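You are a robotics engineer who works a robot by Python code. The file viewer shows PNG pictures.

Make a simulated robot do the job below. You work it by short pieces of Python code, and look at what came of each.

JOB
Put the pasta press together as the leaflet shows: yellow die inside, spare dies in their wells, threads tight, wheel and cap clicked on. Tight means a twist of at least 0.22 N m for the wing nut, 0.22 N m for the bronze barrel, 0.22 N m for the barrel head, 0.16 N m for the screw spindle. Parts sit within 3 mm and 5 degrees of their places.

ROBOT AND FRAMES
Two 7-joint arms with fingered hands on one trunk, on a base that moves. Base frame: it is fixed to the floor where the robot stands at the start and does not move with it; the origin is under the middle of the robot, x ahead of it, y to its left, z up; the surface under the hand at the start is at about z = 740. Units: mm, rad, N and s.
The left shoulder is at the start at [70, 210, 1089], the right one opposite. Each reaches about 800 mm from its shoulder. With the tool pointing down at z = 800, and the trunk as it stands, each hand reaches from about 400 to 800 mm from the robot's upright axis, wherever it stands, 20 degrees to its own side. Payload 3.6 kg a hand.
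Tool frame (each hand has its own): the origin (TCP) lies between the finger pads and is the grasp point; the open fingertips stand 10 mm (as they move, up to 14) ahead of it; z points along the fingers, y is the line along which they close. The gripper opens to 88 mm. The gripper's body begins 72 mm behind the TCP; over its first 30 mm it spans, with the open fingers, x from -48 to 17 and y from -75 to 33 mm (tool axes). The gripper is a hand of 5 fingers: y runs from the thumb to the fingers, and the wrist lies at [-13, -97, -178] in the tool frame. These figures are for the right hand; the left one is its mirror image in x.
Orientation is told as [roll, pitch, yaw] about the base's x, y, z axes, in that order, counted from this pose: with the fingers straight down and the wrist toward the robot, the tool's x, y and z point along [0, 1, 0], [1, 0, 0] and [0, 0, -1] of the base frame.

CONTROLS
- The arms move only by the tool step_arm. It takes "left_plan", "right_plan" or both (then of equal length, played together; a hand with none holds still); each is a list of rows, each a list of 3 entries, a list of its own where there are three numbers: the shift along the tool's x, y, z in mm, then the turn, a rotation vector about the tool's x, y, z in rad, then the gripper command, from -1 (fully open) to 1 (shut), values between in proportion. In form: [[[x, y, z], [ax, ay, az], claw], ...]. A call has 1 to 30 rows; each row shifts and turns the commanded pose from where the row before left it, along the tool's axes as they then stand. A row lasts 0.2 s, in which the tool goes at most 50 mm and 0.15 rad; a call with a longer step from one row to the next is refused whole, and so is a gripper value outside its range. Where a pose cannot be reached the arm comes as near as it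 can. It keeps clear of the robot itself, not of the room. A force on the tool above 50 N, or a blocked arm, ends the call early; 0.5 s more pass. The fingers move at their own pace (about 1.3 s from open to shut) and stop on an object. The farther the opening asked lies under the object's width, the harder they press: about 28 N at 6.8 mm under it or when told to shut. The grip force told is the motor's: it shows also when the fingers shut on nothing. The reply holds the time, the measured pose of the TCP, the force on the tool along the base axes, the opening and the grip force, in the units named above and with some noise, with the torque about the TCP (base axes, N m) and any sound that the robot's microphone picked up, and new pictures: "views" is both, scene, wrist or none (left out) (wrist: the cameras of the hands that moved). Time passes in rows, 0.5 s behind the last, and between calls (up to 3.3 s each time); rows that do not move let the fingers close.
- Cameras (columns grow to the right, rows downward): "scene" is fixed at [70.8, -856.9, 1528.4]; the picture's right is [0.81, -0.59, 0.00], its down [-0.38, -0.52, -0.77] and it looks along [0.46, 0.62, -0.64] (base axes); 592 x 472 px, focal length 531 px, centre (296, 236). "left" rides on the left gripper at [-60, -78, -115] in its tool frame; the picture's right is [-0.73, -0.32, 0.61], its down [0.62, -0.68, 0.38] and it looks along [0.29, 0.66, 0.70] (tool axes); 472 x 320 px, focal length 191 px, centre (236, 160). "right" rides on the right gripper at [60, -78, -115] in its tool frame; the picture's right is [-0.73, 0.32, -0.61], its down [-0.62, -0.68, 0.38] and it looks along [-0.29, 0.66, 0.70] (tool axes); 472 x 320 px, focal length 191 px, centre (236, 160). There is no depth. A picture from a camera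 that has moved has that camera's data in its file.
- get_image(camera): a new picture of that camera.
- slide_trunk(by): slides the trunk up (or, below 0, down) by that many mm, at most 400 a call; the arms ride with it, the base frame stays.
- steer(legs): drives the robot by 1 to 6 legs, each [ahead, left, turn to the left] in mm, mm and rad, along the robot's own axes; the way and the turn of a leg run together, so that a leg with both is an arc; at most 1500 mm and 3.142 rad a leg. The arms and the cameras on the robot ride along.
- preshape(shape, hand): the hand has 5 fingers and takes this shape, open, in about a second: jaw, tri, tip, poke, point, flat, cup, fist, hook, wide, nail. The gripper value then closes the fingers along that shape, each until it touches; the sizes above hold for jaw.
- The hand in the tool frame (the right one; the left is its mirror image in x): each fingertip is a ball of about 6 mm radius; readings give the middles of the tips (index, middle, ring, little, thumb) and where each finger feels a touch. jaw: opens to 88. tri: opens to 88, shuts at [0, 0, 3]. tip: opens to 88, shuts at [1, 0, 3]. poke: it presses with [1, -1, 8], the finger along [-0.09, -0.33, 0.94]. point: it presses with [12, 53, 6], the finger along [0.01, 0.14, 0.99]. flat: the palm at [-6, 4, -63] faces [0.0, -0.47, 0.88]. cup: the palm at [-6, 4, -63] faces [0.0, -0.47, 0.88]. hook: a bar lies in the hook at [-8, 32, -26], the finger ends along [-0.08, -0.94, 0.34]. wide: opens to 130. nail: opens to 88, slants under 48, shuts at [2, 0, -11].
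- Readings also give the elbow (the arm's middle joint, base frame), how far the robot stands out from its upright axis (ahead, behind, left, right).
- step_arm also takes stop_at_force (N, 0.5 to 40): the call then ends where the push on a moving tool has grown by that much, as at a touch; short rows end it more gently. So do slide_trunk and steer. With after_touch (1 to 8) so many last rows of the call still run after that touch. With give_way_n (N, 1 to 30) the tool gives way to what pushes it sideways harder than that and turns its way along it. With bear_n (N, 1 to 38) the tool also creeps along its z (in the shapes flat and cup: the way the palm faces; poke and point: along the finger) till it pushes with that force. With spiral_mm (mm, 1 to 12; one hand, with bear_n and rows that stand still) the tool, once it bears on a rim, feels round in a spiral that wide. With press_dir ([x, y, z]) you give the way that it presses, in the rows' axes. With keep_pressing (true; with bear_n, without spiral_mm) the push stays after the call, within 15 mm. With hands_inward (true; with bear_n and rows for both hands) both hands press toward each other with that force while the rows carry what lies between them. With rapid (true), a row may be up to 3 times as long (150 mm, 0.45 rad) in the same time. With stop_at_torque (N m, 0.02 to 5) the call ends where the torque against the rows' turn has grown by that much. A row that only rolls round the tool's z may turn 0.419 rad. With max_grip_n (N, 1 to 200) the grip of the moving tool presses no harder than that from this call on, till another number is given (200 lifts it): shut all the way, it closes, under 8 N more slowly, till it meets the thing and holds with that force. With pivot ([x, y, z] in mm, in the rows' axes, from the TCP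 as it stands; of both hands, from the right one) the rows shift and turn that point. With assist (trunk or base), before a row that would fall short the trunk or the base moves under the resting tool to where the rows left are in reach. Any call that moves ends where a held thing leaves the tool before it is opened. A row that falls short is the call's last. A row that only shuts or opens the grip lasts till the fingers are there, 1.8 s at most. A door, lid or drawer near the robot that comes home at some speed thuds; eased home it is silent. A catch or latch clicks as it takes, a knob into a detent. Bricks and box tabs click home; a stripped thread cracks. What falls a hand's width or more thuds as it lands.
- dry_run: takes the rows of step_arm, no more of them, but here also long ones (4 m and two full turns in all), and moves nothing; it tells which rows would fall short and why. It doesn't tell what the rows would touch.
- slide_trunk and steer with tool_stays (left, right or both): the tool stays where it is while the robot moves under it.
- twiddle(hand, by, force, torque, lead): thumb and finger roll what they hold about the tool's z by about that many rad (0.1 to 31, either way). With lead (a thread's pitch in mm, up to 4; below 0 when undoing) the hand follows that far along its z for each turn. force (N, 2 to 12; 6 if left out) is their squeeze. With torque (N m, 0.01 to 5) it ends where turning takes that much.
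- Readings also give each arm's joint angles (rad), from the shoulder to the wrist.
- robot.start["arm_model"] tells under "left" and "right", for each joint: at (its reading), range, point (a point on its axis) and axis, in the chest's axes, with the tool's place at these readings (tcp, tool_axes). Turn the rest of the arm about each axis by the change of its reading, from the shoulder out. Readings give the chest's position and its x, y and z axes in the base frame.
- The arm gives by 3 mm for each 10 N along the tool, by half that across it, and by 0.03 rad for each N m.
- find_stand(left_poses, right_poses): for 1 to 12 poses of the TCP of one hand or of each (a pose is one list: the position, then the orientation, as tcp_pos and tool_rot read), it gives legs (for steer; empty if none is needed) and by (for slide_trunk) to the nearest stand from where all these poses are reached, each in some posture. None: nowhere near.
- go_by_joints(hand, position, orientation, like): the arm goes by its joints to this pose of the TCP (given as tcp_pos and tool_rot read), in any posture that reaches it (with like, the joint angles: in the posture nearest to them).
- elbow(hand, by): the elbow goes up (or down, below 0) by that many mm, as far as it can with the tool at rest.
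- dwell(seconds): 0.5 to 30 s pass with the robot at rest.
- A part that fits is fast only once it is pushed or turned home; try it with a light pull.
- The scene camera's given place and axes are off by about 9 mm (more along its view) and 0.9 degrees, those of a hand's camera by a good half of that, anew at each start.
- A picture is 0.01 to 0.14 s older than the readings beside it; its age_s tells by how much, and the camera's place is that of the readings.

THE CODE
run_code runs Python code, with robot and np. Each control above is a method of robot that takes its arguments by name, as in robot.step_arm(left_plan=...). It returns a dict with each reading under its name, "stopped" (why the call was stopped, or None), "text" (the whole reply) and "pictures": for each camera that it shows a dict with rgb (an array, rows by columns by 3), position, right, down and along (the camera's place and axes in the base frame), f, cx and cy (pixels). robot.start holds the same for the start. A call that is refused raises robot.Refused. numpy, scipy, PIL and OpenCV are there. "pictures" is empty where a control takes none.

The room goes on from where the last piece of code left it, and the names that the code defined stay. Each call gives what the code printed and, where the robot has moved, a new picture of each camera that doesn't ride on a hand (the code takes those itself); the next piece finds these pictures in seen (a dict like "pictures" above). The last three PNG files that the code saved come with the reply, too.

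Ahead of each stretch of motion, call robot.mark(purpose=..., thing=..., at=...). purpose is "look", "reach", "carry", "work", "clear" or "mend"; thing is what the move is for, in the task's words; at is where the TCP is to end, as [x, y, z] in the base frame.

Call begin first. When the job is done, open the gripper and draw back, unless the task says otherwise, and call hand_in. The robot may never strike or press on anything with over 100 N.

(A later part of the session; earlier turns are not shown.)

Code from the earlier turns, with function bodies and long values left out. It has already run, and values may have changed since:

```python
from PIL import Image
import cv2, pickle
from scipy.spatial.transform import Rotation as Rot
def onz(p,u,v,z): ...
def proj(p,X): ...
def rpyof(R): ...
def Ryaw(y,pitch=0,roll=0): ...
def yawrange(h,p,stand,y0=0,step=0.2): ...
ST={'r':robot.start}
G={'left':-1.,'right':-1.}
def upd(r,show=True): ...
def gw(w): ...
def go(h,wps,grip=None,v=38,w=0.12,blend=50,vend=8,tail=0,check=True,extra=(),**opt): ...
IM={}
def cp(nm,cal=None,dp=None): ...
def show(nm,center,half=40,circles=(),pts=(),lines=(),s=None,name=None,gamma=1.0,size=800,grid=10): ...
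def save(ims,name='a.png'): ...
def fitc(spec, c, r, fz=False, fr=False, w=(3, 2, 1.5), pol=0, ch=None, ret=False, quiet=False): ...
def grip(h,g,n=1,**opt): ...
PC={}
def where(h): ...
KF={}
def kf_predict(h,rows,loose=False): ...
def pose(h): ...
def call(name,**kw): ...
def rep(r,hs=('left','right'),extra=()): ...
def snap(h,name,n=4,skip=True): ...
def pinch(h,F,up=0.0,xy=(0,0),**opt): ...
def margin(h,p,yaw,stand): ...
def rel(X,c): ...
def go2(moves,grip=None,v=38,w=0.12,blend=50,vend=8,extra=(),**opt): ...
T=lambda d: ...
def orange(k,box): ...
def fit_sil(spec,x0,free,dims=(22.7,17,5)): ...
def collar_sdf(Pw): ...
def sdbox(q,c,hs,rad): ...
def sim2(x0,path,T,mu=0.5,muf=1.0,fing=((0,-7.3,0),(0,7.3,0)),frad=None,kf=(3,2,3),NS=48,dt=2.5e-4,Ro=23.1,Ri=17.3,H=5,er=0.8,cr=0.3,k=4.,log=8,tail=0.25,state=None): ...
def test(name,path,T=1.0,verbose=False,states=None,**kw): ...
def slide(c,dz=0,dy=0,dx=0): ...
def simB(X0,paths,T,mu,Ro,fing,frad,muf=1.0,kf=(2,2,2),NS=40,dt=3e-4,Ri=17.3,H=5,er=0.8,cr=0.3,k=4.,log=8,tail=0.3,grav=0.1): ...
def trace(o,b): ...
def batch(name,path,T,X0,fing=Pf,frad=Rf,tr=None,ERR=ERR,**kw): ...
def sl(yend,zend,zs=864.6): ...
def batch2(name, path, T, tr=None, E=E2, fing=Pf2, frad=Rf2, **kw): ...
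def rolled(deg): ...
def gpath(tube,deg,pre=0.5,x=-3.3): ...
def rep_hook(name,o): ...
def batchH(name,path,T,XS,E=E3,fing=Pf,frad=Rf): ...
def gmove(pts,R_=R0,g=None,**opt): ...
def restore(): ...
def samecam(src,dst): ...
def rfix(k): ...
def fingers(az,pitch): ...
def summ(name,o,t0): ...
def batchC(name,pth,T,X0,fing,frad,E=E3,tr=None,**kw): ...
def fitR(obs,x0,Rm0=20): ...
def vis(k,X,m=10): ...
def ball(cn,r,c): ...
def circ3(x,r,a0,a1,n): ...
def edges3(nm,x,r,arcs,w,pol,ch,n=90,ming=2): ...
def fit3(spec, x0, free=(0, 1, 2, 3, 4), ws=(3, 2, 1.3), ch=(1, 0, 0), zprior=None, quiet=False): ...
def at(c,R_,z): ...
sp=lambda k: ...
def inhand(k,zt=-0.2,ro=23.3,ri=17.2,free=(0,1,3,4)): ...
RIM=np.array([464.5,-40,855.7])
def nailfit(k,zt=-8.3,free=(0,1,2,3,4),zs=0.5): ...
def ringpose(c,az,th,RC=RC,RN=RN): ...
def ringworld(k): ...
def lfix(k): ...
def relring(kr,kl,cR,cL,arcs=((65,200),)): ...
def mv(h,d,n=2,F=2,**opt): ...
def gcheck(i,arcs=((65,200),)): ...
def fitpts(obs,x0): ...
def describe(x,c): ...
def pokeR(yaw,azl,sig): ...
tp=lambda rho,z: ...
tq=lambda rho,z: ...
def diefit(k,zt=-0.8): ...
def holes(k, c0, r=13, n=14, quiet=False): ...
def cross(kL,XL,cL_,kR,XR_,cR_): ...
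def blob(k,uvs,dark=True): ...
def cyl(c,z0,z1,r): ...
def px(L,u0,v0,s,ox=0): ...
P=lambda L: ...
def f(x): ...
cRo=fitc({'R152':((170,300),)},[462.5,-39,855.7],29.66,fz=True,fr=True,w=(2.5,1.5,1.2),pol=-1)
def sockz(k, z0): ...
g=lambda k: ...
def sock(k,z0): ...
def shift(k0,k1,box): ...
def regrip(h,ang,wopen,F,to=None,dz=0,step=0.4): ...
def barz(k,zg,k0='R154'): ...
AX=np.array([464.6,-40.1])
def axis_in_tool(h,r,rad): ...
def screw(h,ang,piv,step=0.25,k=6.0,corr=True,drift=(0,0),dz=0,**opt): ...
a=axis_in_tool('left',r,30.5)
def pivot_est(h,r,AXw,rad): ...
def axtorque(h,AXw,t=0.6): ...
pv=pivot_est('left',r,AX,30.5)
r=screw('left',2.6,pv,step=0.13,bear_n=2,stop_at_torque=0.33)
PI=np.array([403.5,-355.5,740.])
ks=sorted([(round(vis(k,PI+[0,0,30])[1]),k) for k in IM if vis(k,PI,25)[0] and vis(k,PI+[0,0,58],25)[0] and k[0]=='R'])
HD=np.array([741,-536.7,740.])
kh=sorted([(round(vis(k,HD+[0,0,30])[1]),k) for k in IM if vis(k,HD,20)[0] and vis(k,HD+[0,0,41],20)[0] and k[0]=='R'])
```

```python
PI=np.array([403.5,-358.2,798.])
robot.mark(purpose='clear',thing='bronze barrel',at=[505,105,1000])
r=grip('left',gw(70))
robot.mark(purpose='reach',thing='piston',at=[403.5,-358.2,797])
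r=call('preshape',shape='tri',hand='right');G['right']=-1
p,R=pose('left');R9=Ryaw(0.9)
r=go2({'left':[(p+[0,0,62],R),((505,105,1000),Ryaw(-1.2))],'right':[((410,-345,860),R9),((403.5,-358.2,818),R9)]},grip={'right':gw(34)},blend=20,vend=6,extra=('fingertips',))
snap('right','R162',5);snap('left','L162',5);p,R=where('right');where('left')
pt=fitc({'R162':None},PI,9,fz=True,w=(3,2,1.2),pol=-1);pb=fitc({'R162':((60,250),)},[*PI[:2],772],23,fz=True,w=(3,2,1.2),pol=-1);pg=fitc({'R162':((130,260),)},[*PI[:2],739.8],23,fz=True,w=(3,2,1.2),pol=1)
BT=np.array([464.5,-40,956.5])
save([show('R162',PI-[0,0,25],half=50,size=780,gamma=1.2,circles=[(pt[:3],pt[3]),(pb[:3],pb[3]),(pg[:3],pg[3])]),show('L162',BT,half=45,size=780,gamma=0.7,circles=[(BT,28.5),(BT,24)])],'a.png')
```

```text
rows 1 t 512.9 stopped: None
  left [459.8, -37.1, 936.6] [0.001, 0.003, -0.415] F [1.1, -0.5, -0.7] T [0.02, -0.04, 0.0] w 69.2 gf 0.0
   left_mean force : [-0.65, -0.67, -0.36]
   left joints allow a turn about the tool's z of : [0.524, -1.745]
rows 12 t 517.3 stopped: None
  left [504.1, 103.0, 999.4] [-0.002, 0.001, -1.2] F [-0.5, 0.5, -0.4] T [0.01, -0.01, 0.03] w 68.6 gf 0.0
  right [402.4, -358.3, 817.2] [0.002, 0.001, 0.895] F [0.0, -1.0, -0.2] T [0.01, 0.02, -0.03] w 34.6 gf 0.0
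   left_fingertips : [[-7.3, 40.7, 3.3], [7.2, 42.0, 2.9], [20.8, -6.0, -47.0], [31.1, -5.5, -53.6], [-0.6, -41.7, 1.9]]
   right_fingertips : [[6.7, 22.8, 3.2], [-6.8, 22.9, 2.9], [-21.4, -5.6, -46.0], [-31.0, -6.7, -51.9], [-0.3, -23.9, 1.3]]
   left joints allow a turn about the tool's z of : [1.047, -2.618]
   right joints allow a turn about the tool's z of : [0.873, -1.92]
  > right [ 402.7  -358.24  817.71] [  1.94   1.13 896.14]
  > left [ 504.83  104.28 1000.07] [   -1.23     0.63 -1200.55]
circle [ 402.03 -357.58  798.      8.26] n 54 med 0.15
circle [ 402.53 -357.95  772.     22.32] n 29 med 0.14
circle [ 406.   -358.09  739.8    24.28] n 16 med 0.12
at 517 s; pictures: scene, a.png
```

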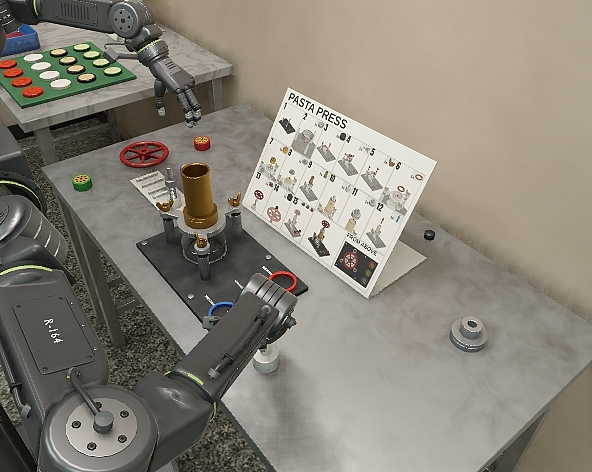

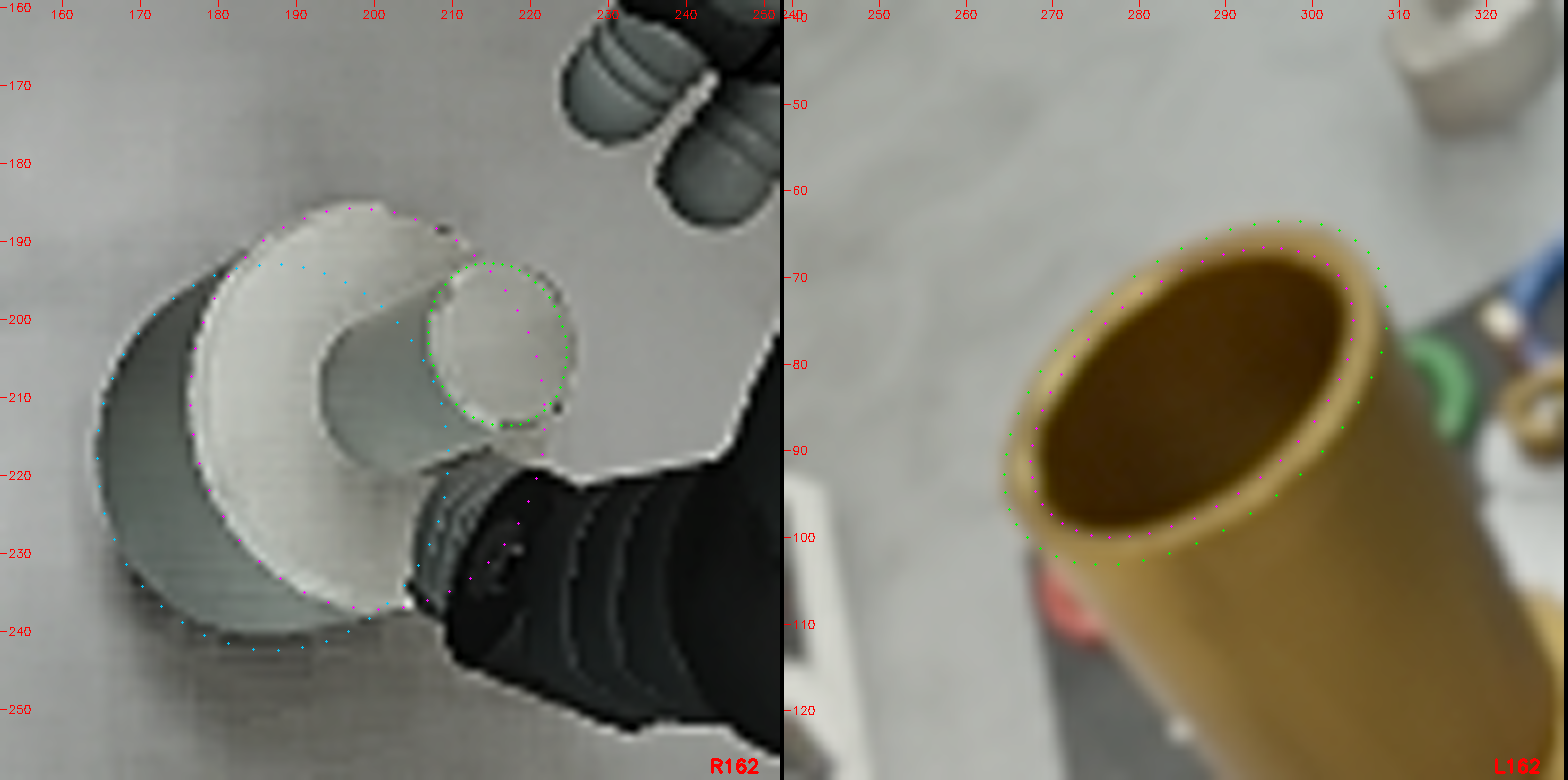

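```python
PI=np.array([404,-357.9,795.5])
r=go('right',[(np.r_[PI[:2],793.5],R9)],v=15,vend=5,check=False)
r=pinch('right',9)
snap('right','R163',3)
robot.mark(purpose='carry',thing='piston',at=[464.5,-40,962])
p,R=pose('right');r=go('right',[(p+[0,0,20],R)],v=14,vend=12,check=False,tail=1,extra=('fingertips',))
snap('right','R164',4);p,R=where('right')
def pistfit(k,zt):
    p,R=IM[k]['tcp'];a=np.degrees(np.arctan2(R[1,1],R[0,1]))
    b=fitc({k:((a+15,a+190),)},p+R@np.array([0,-1,zt+25.5]),22.5,fz=True,fr=True,w=(3,2,1.2),pol=-1,quiet=True)
    g_=fitc({k:((a+85,a+205),)},p+R@np.array([0,-1,zt+55]),22.5,fz=True,fr=True,w=(3,2,1.2),pol=0,quiet=True)
    print(k,'body top in tool',R.T@(b[:3]-p),'bottom',R.T@(g_[:3]-p));return b,g_
zt=IM['R163']['tcp'][0][2]-795.5
b0,g0=pistfit('R163',zt);b1,g1=pistfit('R164',zt)
save([show('R163',b0[:3],half=50,size=700,gamma=1.2,circles=[(b0[:3],22.5),(g0[:3],22.5)]),show('R164',b1[:3],half=50,size=700,gamma=1.2,circles=[(b1[:3],22.5),(g1[:3],22.5)])],'a.png')
```

```text
rows 3 t 518.4 stopped: None
  right [406.1, -356.3, 792.9] [-0.005, 0.004, 0.905] F [0.5, -0.4, -0.7] T [0.0, 0.0, 0.03] w 34.6 gf 0.1
   right joints allow a turn about the tool's z of : [1.571, -2.269]
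rows 1 t 520.5 stopped: None
  right [406.0, -356.3, 792.8] [-0.005, 0.004, 0.905] F [-0.5, 0.4, 0.5] T [0.04, 0.01, 0.02] w 11.7 gf 6.0
   right_mean force : [0.09, 0.1, -0.03]
   right_fingertips : [[7.3, 8.6, 3.6], [-8.1, 10.0, 3.1], [-20.7, -5.8, -51.7], [-30.0, -5.1, -55.7], [0.1, -14.8, 1.7]]
   right_touch : [[4.5, 5.5, 3.9], [-4.8, 6.1, 2.4], None, None, [0.1, -10.2, 1.7]]
   right joints allow a turn about the tool's z of : [1.571, -2.269]
rows 3 t 521.7 stopped: None
  right [404.7, -357.7, 813.6] [-0.005, 0.004, 0.905] F [0.6, -0.8, -1.1] T [-0.01, 0.01, -0.02] w 10.6 gf 9.2
   right_fingertips : [[7.5, 8.8, 4.8], [-6.4, 9.6, 4.2], [-20.9, -3.6, -55.5], [-31.3, -5.3, -58.6], [0.1, -14.8, 1.7]]
   right_touch : [[5.7, 6.8, 3.4], [-4.9, 6.7, 2.6], None, None, [0.4, -9.9, 1.7]]
   right joints allow a turn about the tool's z of : [1.047, -1.92]
  > right [ 404.91 -357.66  813.37] [ -4.24   2.6  903.55]
R163 body top in tool [ 0.93 -1.95 23.23] bottom [ 0.64 -1.78 52.73]
R164 body top in tool [ 1.29 -1.94 23.22] bottom [ 1.39 -2.78 52.73]
at 522 s; pictures: scene, a.png
```

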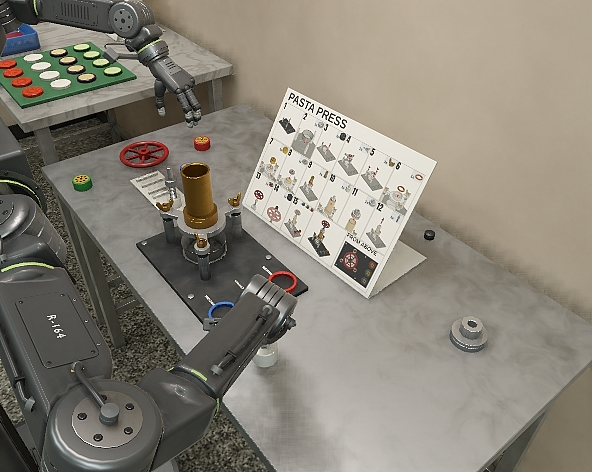

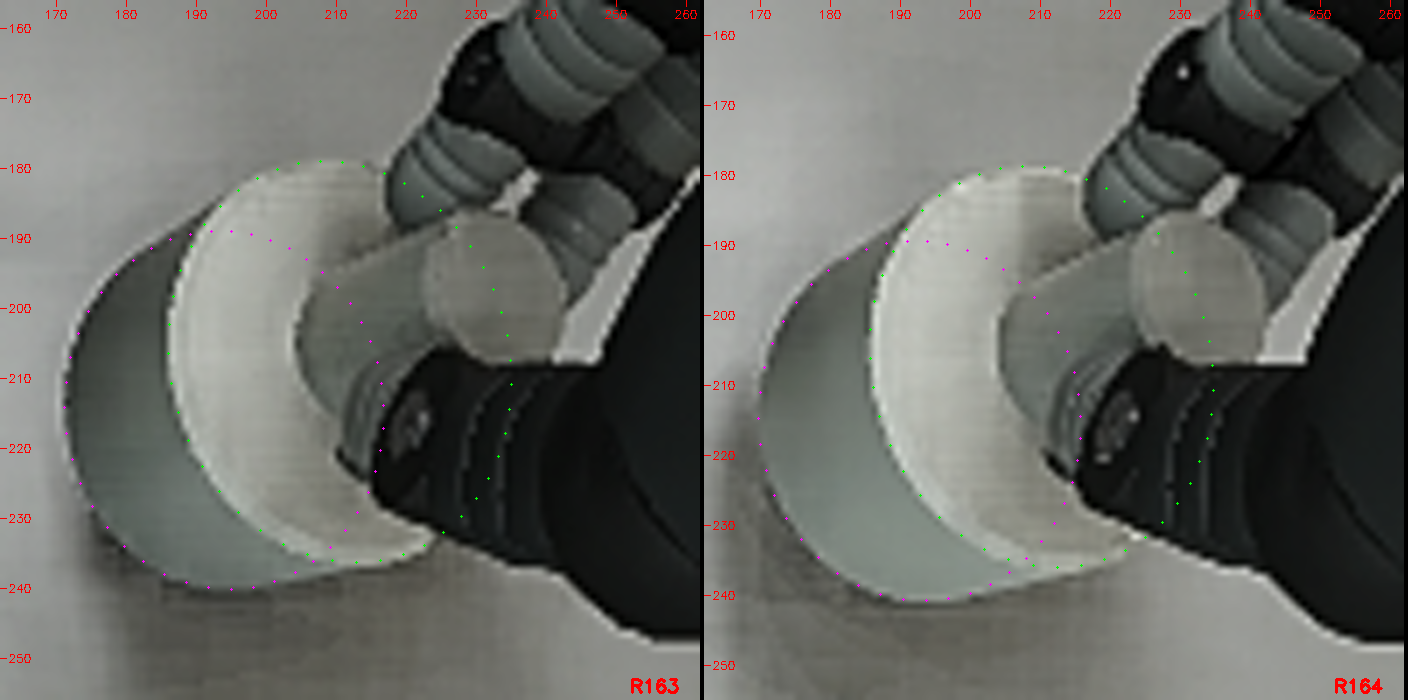

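```python
PO=np.array([1.2,-2.2,53.3]);ph=np.r_[np.array([463.8,-39.8])-(R9@PO)[:2],1015]
r=go('right',[(np.array([420,-300,1030]),R9),(ph+[-2,-12,16],R9),(ph,R9)],blend=[90,14],vend=4,tail=1)
snap('right','R165',5);snap('left','L165',5);p,R=where('right')
b1,g1=pistfit('R165',zt)
save([show('R165',BT+[0,0,15],half=50,size=780,gamma=0.9,circles=[(b1[:3],22.5),(g1[:3],22.5),([463.8,-39.8,956.5],28.5)]),show('L165',BT+[0,0,15],half=45,size=780,gamma=0.8,circles=[(b1[:3],22.5),(g1[:3],22.5),(BT,28.5)])],'a.png')
```

```text
rows 18 t 526.5 stopped: None
  right [467.8, -38.5, 1016.3] [-0.001, 0.0, 0.903] F [1.1, -0.3, -0.9] T [-0.01, 0.01, -0.02] w 10.2 gf 8.9
   right_touch : [[4.9, 5.9, 2.6], [-4.6, 5.7, 2.6], None, None, [0.0, -10.5, 1.6]]
   right joints allow a turn about the tool's z of : [2.094, -1.571]
  > right [ 467.32  -38.35 1015.97] [ -0.65  -0.96 901.7 ]
R165 body top in tool [ 0.96 -2.22 23.22] bottom [ 0.91 -2.8  52.72]
at 526 s; pictures: scene, a.png
```

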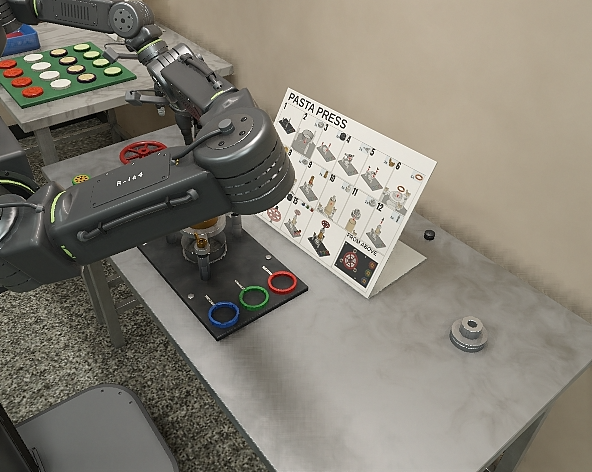

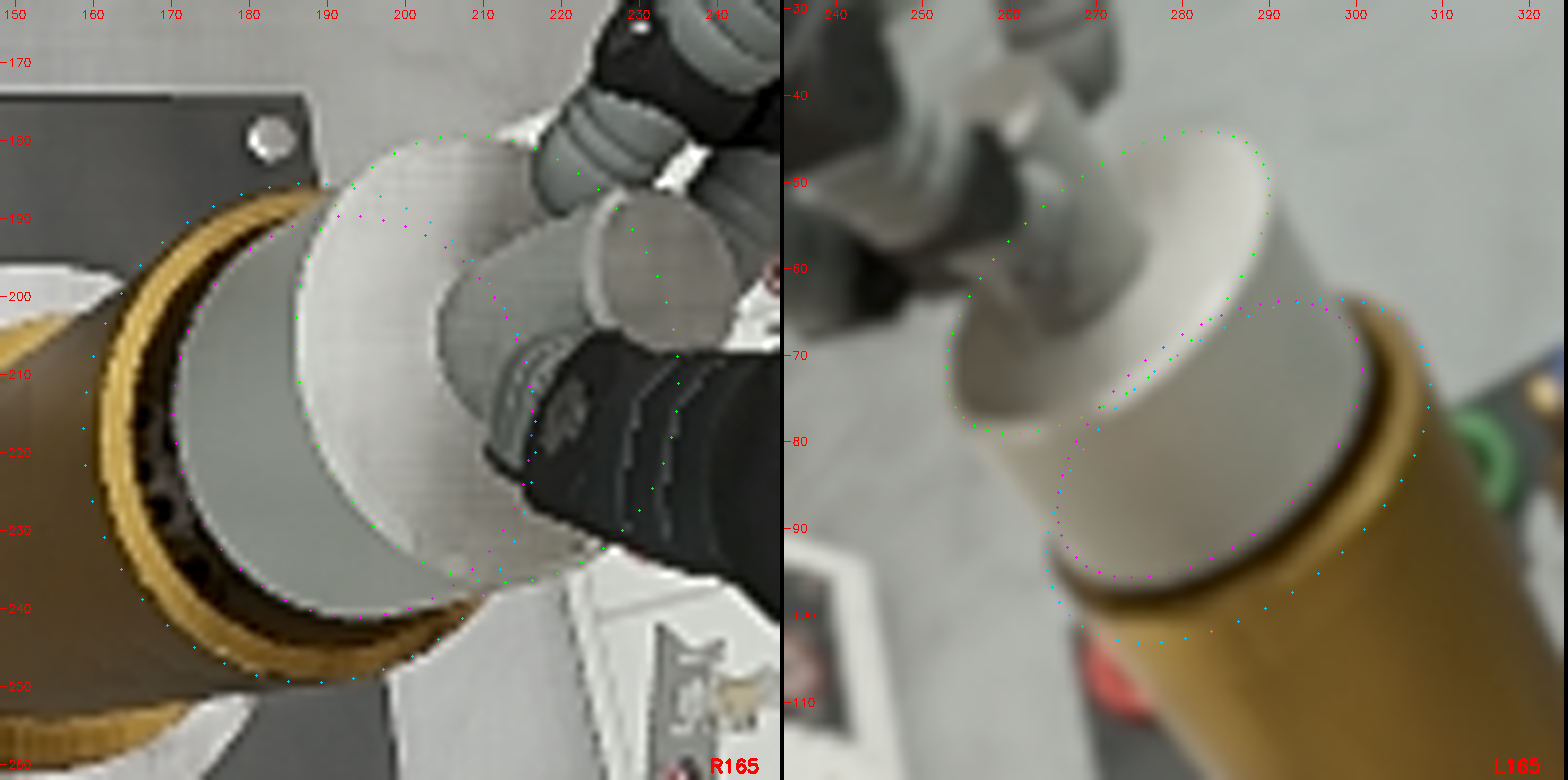

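```python
mR=fitc({'R165':((85,290),)},[464.5,-39.8,956],23.5,fz=True,w=(2.5,1.5,1.2),pol=1);mRo=fitc({'R165':((85,290),)},[464.5,-39.8,956.5],28,fz=True,w=(2.5,1.5,1.2),pol=-1)
gR=fitc({'R165':((110,270),)},g1[:3],22.5,fz=True,w=(2,1.2),pol=-1)
mL=fitc({'L162':None},[464.5,-40,956],23.5,fz=True,w=(2,1.5),pol=1);mL2=fitc({'L165':((40,190),)},mL[:3],mL[3],fz=True,fr=True,w=(1.5,1.2),pol=1)
gL=fitc({'L165':((40,190),)},g1[:3],22.5,fz=True,fr=True,w=(2,1.2),pol=-1)
d=cross('L165',gL,mL2,'R165',gR,(mR+mRo)/2)
```

```text
circle [465.79 -40.24 956.    25.29] n 32 med 0.12
circle [464.99 -40.32 956.5   27.9 ] n 28 med 0.12
circle [465.49 -39.78 963.24  22.98] n 26 med 0.1
circle [464.56 -40.27 956.    23.13] n 60 med 0.2
circle [464.03 -41.81 956.    23.13] n 18 med 0.24
circle [464.79 -38.12 963.24  22.5 ] n 25 med 0.12
left alone [  0.77   3.69 963.24] right alone [  0.1    0.5  963.24] crossed [  1.34   0.8  960.91] [  1.37   0.8  960.93]
at 526 s; pictures: none, as the robot has not moved
```

```python
r=mv('right',[[-0.6,-0.5,-2.5],[0,0,-2.5],[0,0,-2.5],[0,0,-3]]+[[0,0,-4.8]]*9,F=3,extra=('fingertips',))
snap('right','R166',4);snap('left','L166',4);p,R=where('right')
save([show('R166',BT+[0,0,5],half=50,size=780,gamma=0.9),show('L166',BT+[0,0,15],half=45,size=780,gamma=0.8)],'a.png')
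```

```text
rows 13 t 529.6 stopped: None
  right [464.1, -38.6, 962.1] [0.001, -0.003, 0.9] F [-0.1, 0.1, -0.1] T [0.0, -0.04, -0.02] w 10.1 gf 8.3
   right_fingertips : [[8.3, 8.6, 3.1], [-7.6, 10.0, 3.5], [-20.9, -3.6, -55.5], [-31.0, -5.2, -60.2], [0.6, -14.5, 2.3]]
   right_touch : [[5.8, 6.2, 2.8], [-5.1, 6.8, 3.3], None, None, [0.2, -10.2, 2.7]]
   right joints allow a turn about the tool's z of : [2.269, -1.92]
  > right [466.08 -39.06 962.56] [  0.17  -2.42 901.34]
at 530 s; pictures: scene, a.png
```

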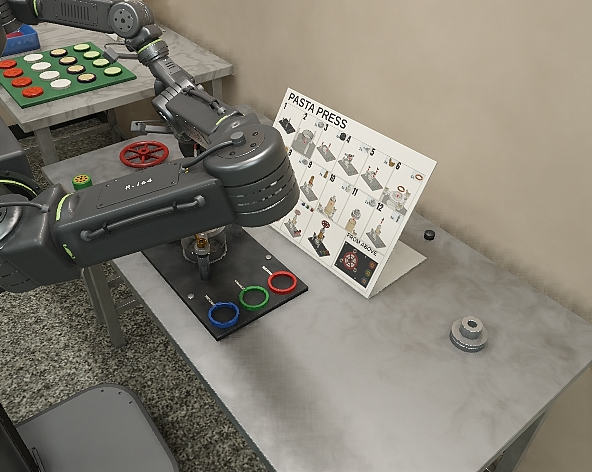

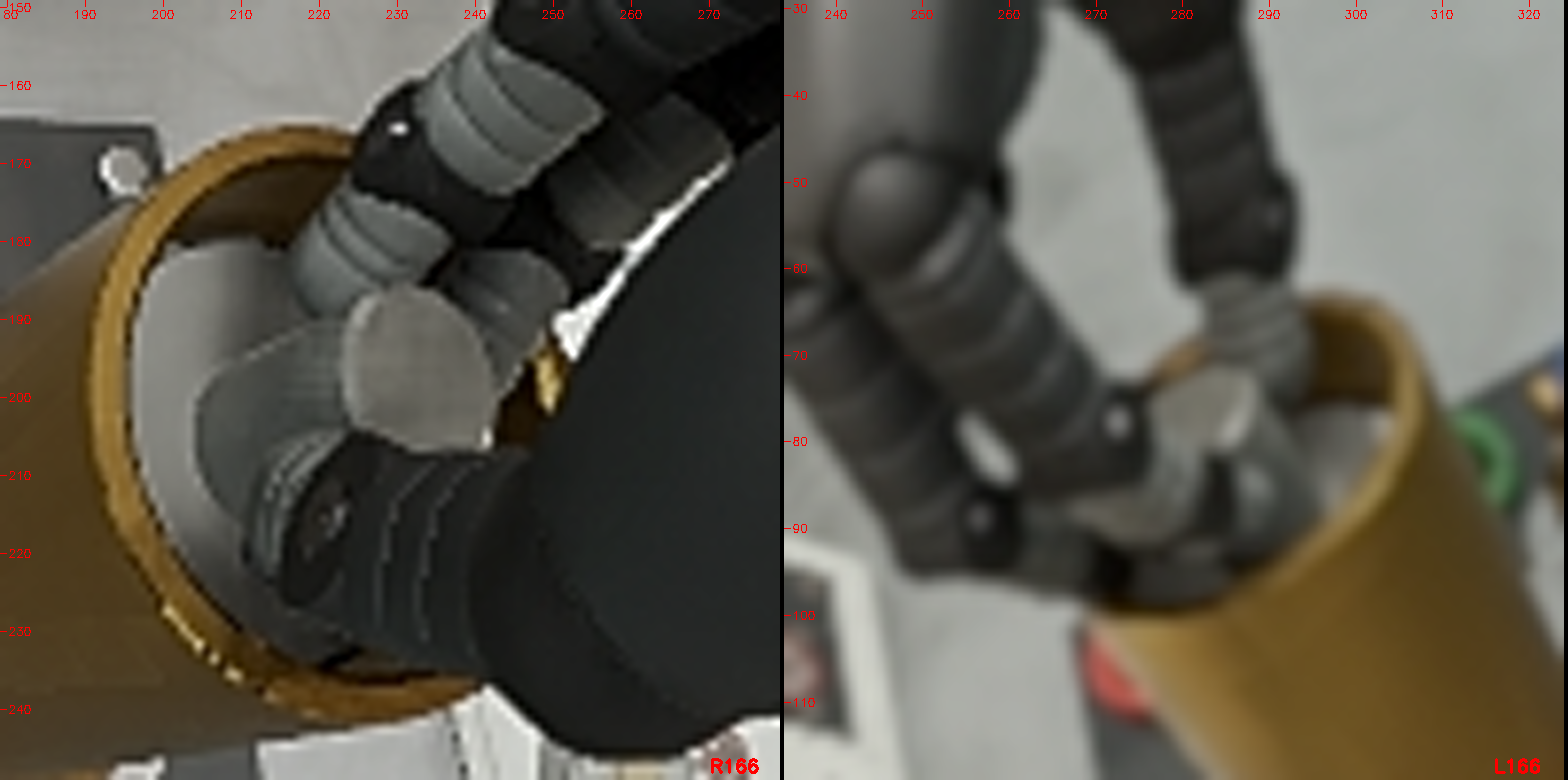

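```python
r=mv('right',[0,0,-2.5],n=1,F=2)
robot.mark(purpose='clear',thing='piston',at=[466,-39,1010])
r=grip('right',gw(23))
snap('right','R167',4);snap('left','L167',4)
p,R=pose('right');r=go('right',[(p+[0,0,48],R)],v=20,vend=12,check=False)
snap('right','R168',4);snap('left','L168',4)
save([show('R167',BT+[0,0,-10],half=50,size=520,gamma=0.6,circles=[([464.5,-40,930.5],8.7),([464.5,-40,905],22.5)]),show('R168',BT+[0,0,-10],half=45,size=520,gamma=0.6,circles=[([464.5,-40,930.5],8.7),([464.5,-40,905],22.5)]),show('L168',BT,half=35,size=520,gamma=0.6,circles=[([464.5,-40,930.5],8.7)])],'a.png')
```

```text
rows 1 t 530.2 stopped: None
  right [465.8, -38.4, 960.5] [-0.001, -0.003, 0.9] F [0.6, 0.0, -0.7] T [0.02, 0.02, 0.0] w 10.1 gf 8.6
   right_touch : [[5.9, 6.1, 3.2], [-5.2, 6.3, 3.6], None, None, [0.2, -10.4, 1.8]]
   right joints allow a turn about the tool's z of : [2.269, -1.92]
rows 1 t 531.8 stopped: None
  right [463.5, -39.7, 960.7] [-0.001, -0.005, 0.903] F [-5.4, -2.7, 1.1] T [0.09, -0.06, -0.04] w 21.8 gf 0.1
   right_mean force : [-1.9, -1.25, 0.84]
   right_touch : [[10.7, 20.8, 5.9], [-9.1, 24.8, 3.2], None, None, [2.8, -23.8, 4.4]]
   right joints allow a turn about the tool's z of : [2.269, -1.92]
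rows 4 t 533.3 stopped: None
  right [465.2, -38.0, 1008.5] [0.003, -0.001, 0.902] F [0.3, -0.5, 0.1] T [-0.03, 0.0, 0.0] w 23.3 gf 0.0
   right joints allow a turn about the tool's z of : [2.094, -1.745]
at 533 s; pictures: scene, a.png
```

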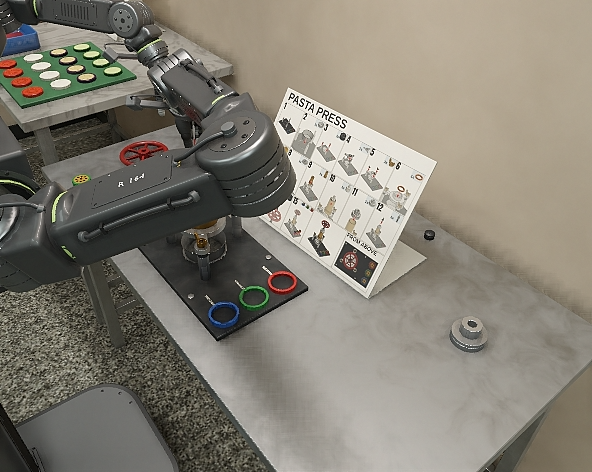

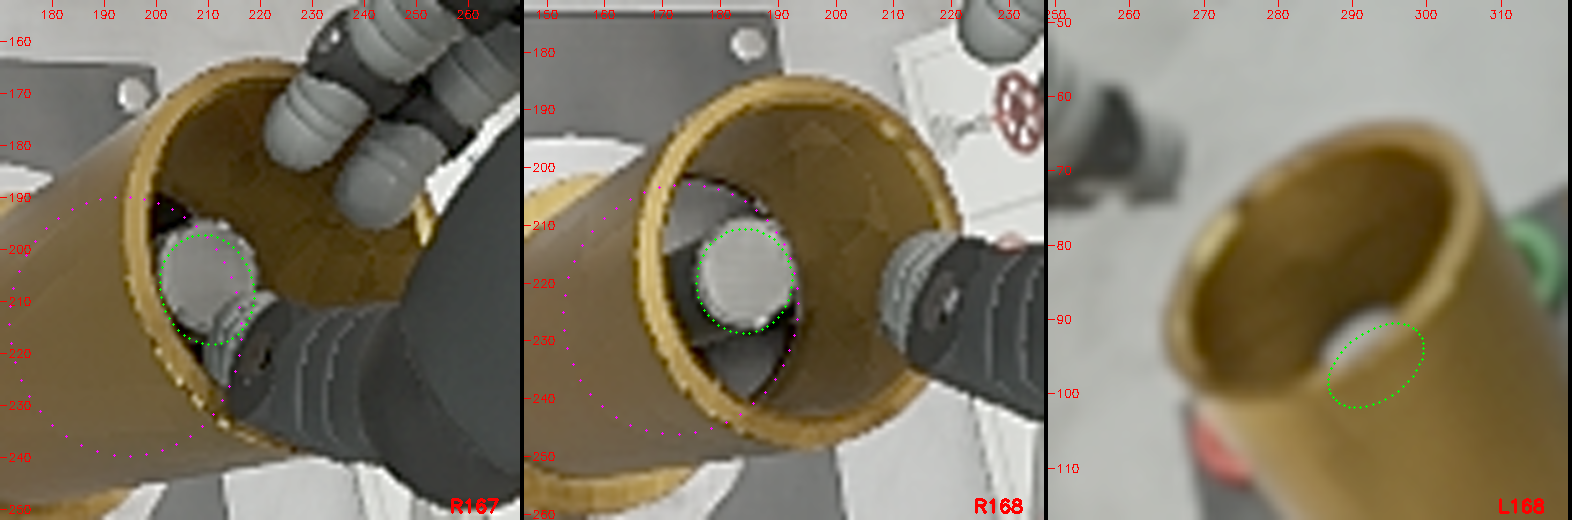

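```python
CP=np.array([907,-292,750.]);print(sorted([(round(vis(k,CP)[1]),k) for k in IM if vis(k,CP,10)[0] and k[0]!='S'])[:30])
snap('scene','S168',6)
save([show('S168',(400,255),half=75,size=750,gamma=1.0),show('S168',CP,half=12,size=750,gamma=0.8)],'a.png')
ims=[cv2.resize(IM[k]['rgb'].astype(np.uint8),None,fx=1.65,fy=1.65,interpolation=cv2.INTER_CUBIC) for k in('R17','R27','R18','R26')]
Image.fromarray(np.vstack([np.hstack(ims[:2]),np.hstack(ims[2:])])).save('b.png')
for k in('R17','R27','R18','R26'):print(k,IM[k]['tcp'][0],rpyof(IM[k]['tcp'][1]),proj(cp(k),CP))
```

```text
[(168, 'R23'), (190, 'R22'), (225, 'R33'), (225, 'R34'), (236, 'R19'), (236, 'R19h'), (253, 'R32'), (261, 'R18'), (331, 'R108'), (338, 'R107'), (340, 'R109'), (340, 'R110'), (376, 'R49'), (377, 'R48'), (378, 'R50'), (380, 'R47'), (384, 'R43'), (389, 'R46'), (406, 'R45'), (407, 'R44'), (411, 'R51'), (417, 'R17'), (418, 'R105'), (419, 'R112'), (421, 'R106'), (421, 'R111'), (438, 'R114'), (439, 'R115'), (439, 'R35'), (439, 'R36')]
R17 [ 689.83 -485.95 1027.86] [ 0.  0. -0.] [124.8   98.16]
R27 [ 577.1  -547.21  762.02] [-0.  -0.   0.3] [240.25 -11.04]
R18 [ 790.75 -417.39  785.81] [0.  0.  0.6] [237.32  89.93]
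R26 [ 576.2  -547.9   800.01] [-0.   -0.01  0.3 ] [229.06   9.37]
at 533 s; pictures: a.png, b.png
```

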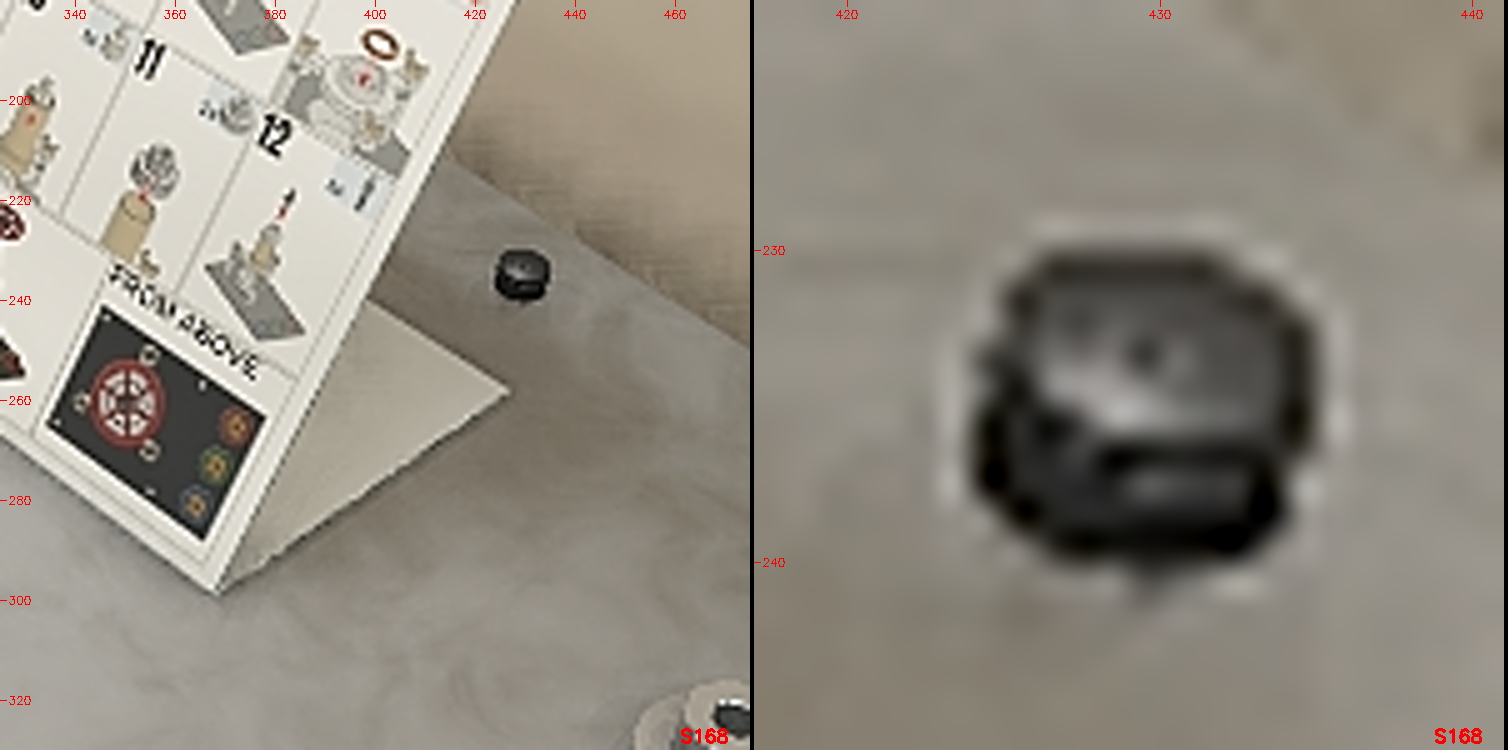

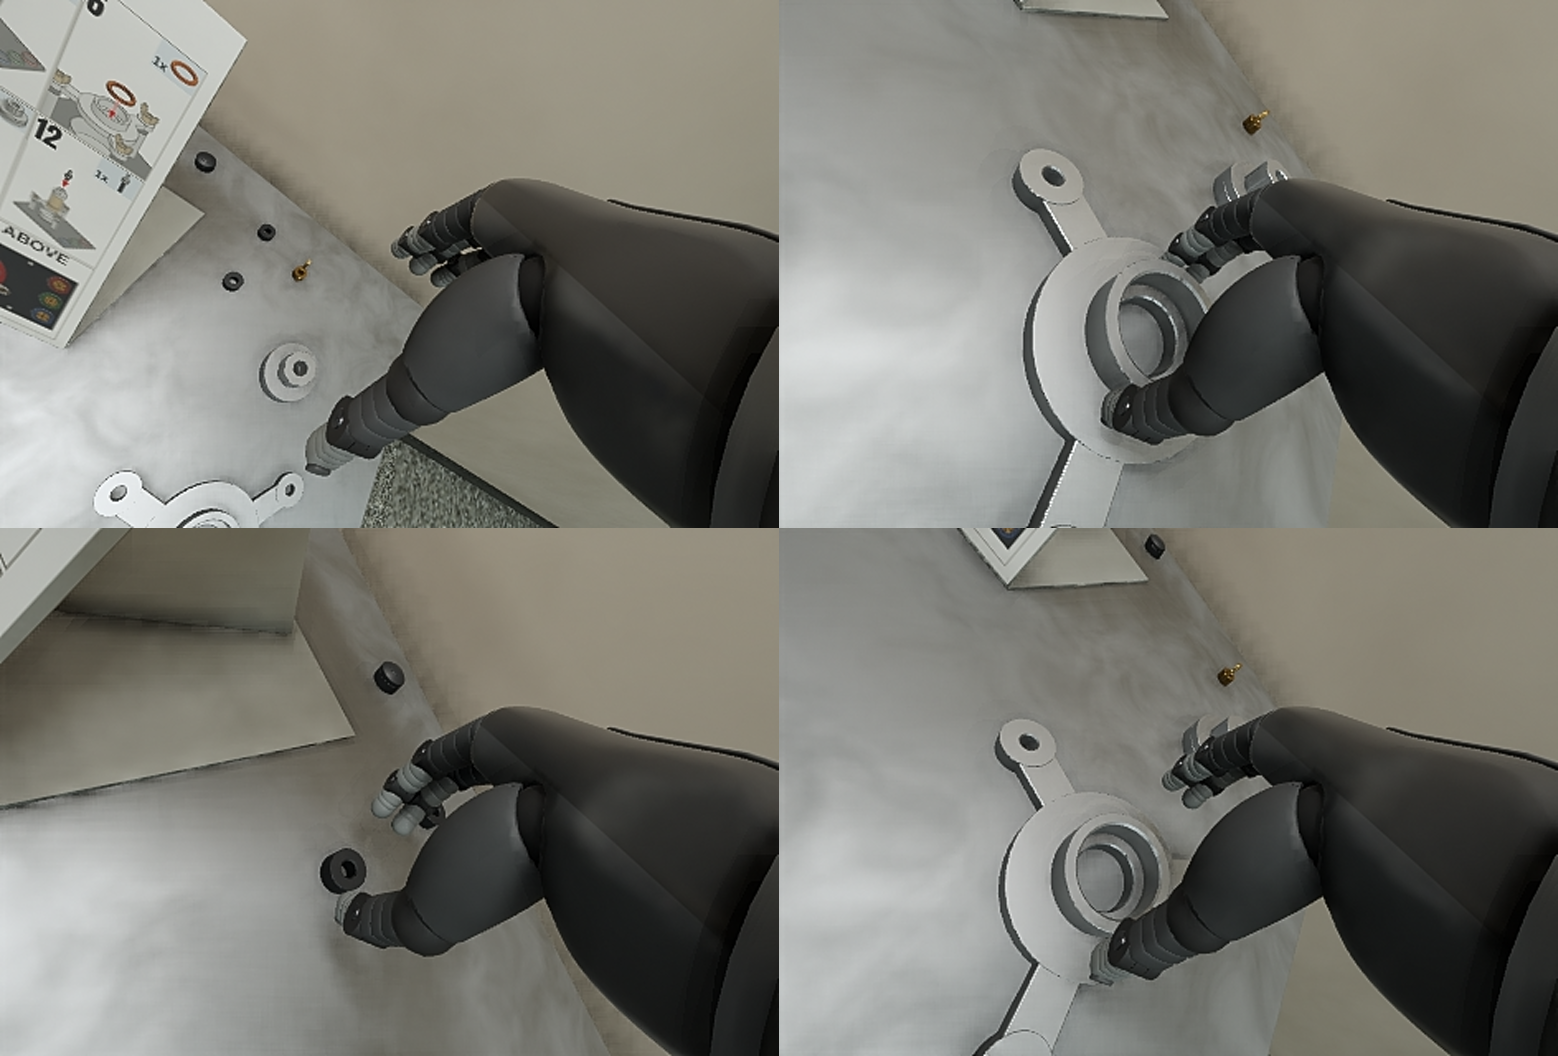

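```python
save([show(k,CP,half=h,size=390,gamma=0.6,circles=cyl(CP,740,754,11)) for k,h in(('R23',24),('R22',22),('R33',20),('R18',18))],'a.png')
S=cp('S168')
print('leaflet bottom right',onz(S,368.3,299,740),'foot corner',onz(S,427,258.3,741),onz(cp('R18'),(354/1.65),(736-528)/1.65,741))
print('top right',T({'S168':(437,162),'R17':(246/1.65,41/1.65)}))
print('table back edge',onz(S,415,213,740),onz(S,474,250,740),onz(S,591,322,740))
print('table right edge',onz(S,591,362,740),onz(S,486,470,740),'front',onz(S,42,167,740),onz(S,275,468,740))
print(ST['r']['stands out'],ST['r']['robot x, y, heading'],ST['r']['chest position'])
for k in('R17','R18','R22','R23','R32','R33','R34'):print(k,IM[k]['tcp'][0],rpyof(IM[k]['tcp'][1])[2])
```

```text
leaflet bottom right [ 660.88 -351.19  740.  ] foot corner [ 849.09 -338.5   741.  ] [ 847.76 -337.92  741.  ]
top right (array([ 806.54, -340.38, 1004.  ]), [array([-0.2,  0.3]), array([ 0.3, -0.6])])
table back edge [ 951.1  -207.71  740.  ] [ 957.05 -381.6   740.  ] [ 969.76 -654.18  740.  ]
table right edge [ 879.52 -705.44  740.  ] [ 561.06 -717.34  740.  ] front [285.5 527.4 740. ] [ 306.8  -523.94  740.  ]
[519.0, 267.0, 526.0, 432.0] [40.5, -39.1, -0.001] [43.9, -40.1, 1093.4]
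R17 [ 689.83 -485.95 1027.86] -0.0017347528620348773
R18 [ 790.75 -417.39  785.81] 0.6002335720839109
R22 [ 878.09 -408.2   780.2 ] 0.5456842623311133
R23 [ 880.95 -406.74  750.67] 0.5505363743667107
R32 [ 862.1  -478.01  795.13] 0.8376378068433937
R33 [ 860.28 -476.48  751.19] 0.8426317200804
R34 [ 859.97 -476.41  751.3 ] 0.8433673924437337
at 533 s; pictures: a.png
```

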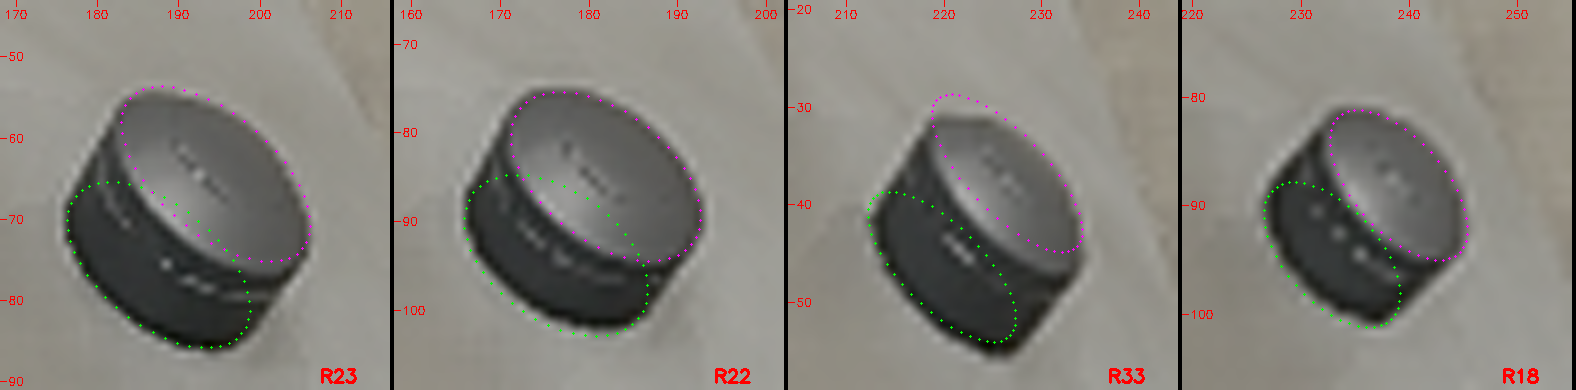

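```python
for st in[(60,-170,0,1090),(60,-170,0,1170),(85,-130,0,1090),(40,-190,0,1090)]:
    print(st,'head',[margin('right',(741,-537,775),y,st) for y in(-0.6,-0.3,0,0.4)],'R range',yawrange('right',(464.5,-40,975),st,0.6))
    print('    spindle',[margin('left',(490,154,850),y,st) for y in(-0.5,0,0.5,1)],'L range 1025',yawrange('left',(464.5,-40,1025),st,-0.3),'1095',yawrange('left',(464.5,-40,1095),st,-0.3),'wheel',[margin('left',(531,414,760),y,st) for y in(0,0.5,1)],'red',margin('left',(680,365,760),0.5,st),'obs',margin('left',(505,104,1000),-1.2,st))
```

```text
(60, -170, 0, 1090) head ['0.97/1.04', '0.99/0.93', '0.92/0.86', '0.66/0.93'] R range [-0.6, 2.6]
    spindle ['2.14/0.75', '2.29/0.98', '2.33/1.32', '2.26/1.41'] L range 1025 [-2.3, 1.5] 1095 [-2.1, 1.3] wheel ['1.27/0.51', '1.46/0.59', '1.50/0.93'] red 0.88/0.75 obs 1.89/1.19
(60, -170, 0, 1170) head ['0.71/0.87', '0.74/0.74', '0.64/0.67', 'X'] R range [-0.6, 2.8]
    spindle ['2.05/0.57', '2.19/0.84', '2.23/1.23', '2.16/1.40'] L range 1025 [-2.7, 1.9] 1095 [-2.5, 1.7] wheel ['1.06/0.40', '1.27/0.40', '1.31/0.77'] red 0.53/0.57 obs 1.93/1.17
(85, -130, 0, 1090) head ['1.09/1.03', '1.08/0.91', '1.01/0.84', '0.75/0.94'] R range [-1.0, 2.8]
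    spindle ['2.30/0.78', '2.43/1.09', '2.45/1.38', 'X'] L range 1025 [-2.5, 1.7] 1095 [-2.3, 1.1] wheel ['1.53/0.43', '1.69/0.65', '1.71/1.03'] red 1.21/0.81 obs 2.05/1.19
(40, -190, 0, 1090) head ['0.82/1.02', '0.86/0.92', '0.79/0.85', '0.44/0.92'] R range [-0.6, 2.4]
    spindle ['2.03/0.76', '2.19/0.94', '2.24/1.27', '2.17/1.41'] L range 1025 [-2.3, 1.5] 1095 [-1.9, 1.3] wheel ['1.08/0.59', '1.30/0.58', '1.34/0.89'] red 0.53/0.72 obs 1.77/1.21
at 533 s; pictures: none, as the robot has not moved
```

```python
robot.mark(purpose='reach',thing='barrel head',at=[741,-537,775])
r=call('steer',legs=[[45,-91,0]],tool_stays='left');KF.pop('right',None);KF.pop('left',None);PC.clear();rep(r);print(r['robot x, y, heading'])
Rh0=Ryaw(0.0);HD=np.array([741,-536.7,781.])
r=go('right',[((630,-430,905),Ryaw(0.3)),((738,-535,830),Rh0),((741,-536.7,800),Rh0)],grip=gw(52),blend=[90,20],vend=6,extra=('fingertips',))
snap('right','R169',5);p,R=where('right')
ht=fitc({'R169':((-20,220),)},HD,18,fz=True,w=(4,2,1.2),pol=0);hf=fitc({'R169':((30,230),)},[*HD[:2],760],33,fz=True,w=(4,2,1.2),pol=0);hg=fitc({'R169':((80,200),)},[*HD[:2],739.8],33,fz=True,w=(4,2,1.2),pol=1)
save([show('R169',HD-[0,0,20],half=55,size=900,gamma=1.0,circles=[(ht[:3],ht[3]),(hf[:3],hf[3]),(hg[:3],hg[3])])],'a.png')
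```

```text
t 536.0 stopped: None
  left [505.2, 108.1, 1000.7] [-0.002, -0.002, -1.196] F [0.8, -0.6, -0.6] T [-0.01, 0.0, 0.02] w 68.6 gf 0.0
  right [510.6, -126.0, 1007.8] [-0.001, 0.0, 0.904] F [-0.5, 0.7, 0.0] T [-0.01, 0.03, -0.05] w 23.3 gf 0.1
[86.4, -134.0, 0.005]
rows 18 t 540.1 stopped: None
  right [741.6, -537.3, 798.6] [0.006, 0.0, 0.002] F [-0.4, 0.1, 0.6] T [0.04, -0.01, 0.0] w 53.2 gf 0.0
   right_fingertips : [[7.5, 32.0, 3.5], [-8.0, 32.0, 2.7], [-21.5, -5.9, -46.9], [-30.2, -6.9, -52.2], [0.2, -32.9, 2.8]]
   right joints allow a turn about the tool's z of : [1.571, 0.0]
  > right [ 741.08 -537.49  799.  ] [ 3.49 -0.14  1.19]
circle [ 741.7  -535.93  781.     18.98] n 33 med 0.2
circle [ 741.2  -535.49  760.     32.59] n 33 med 0.14
circle [ 741.81 -535.67  739.8    32.82] n 20 med 0.08
at 540 s; pictures: scene, a.png
```

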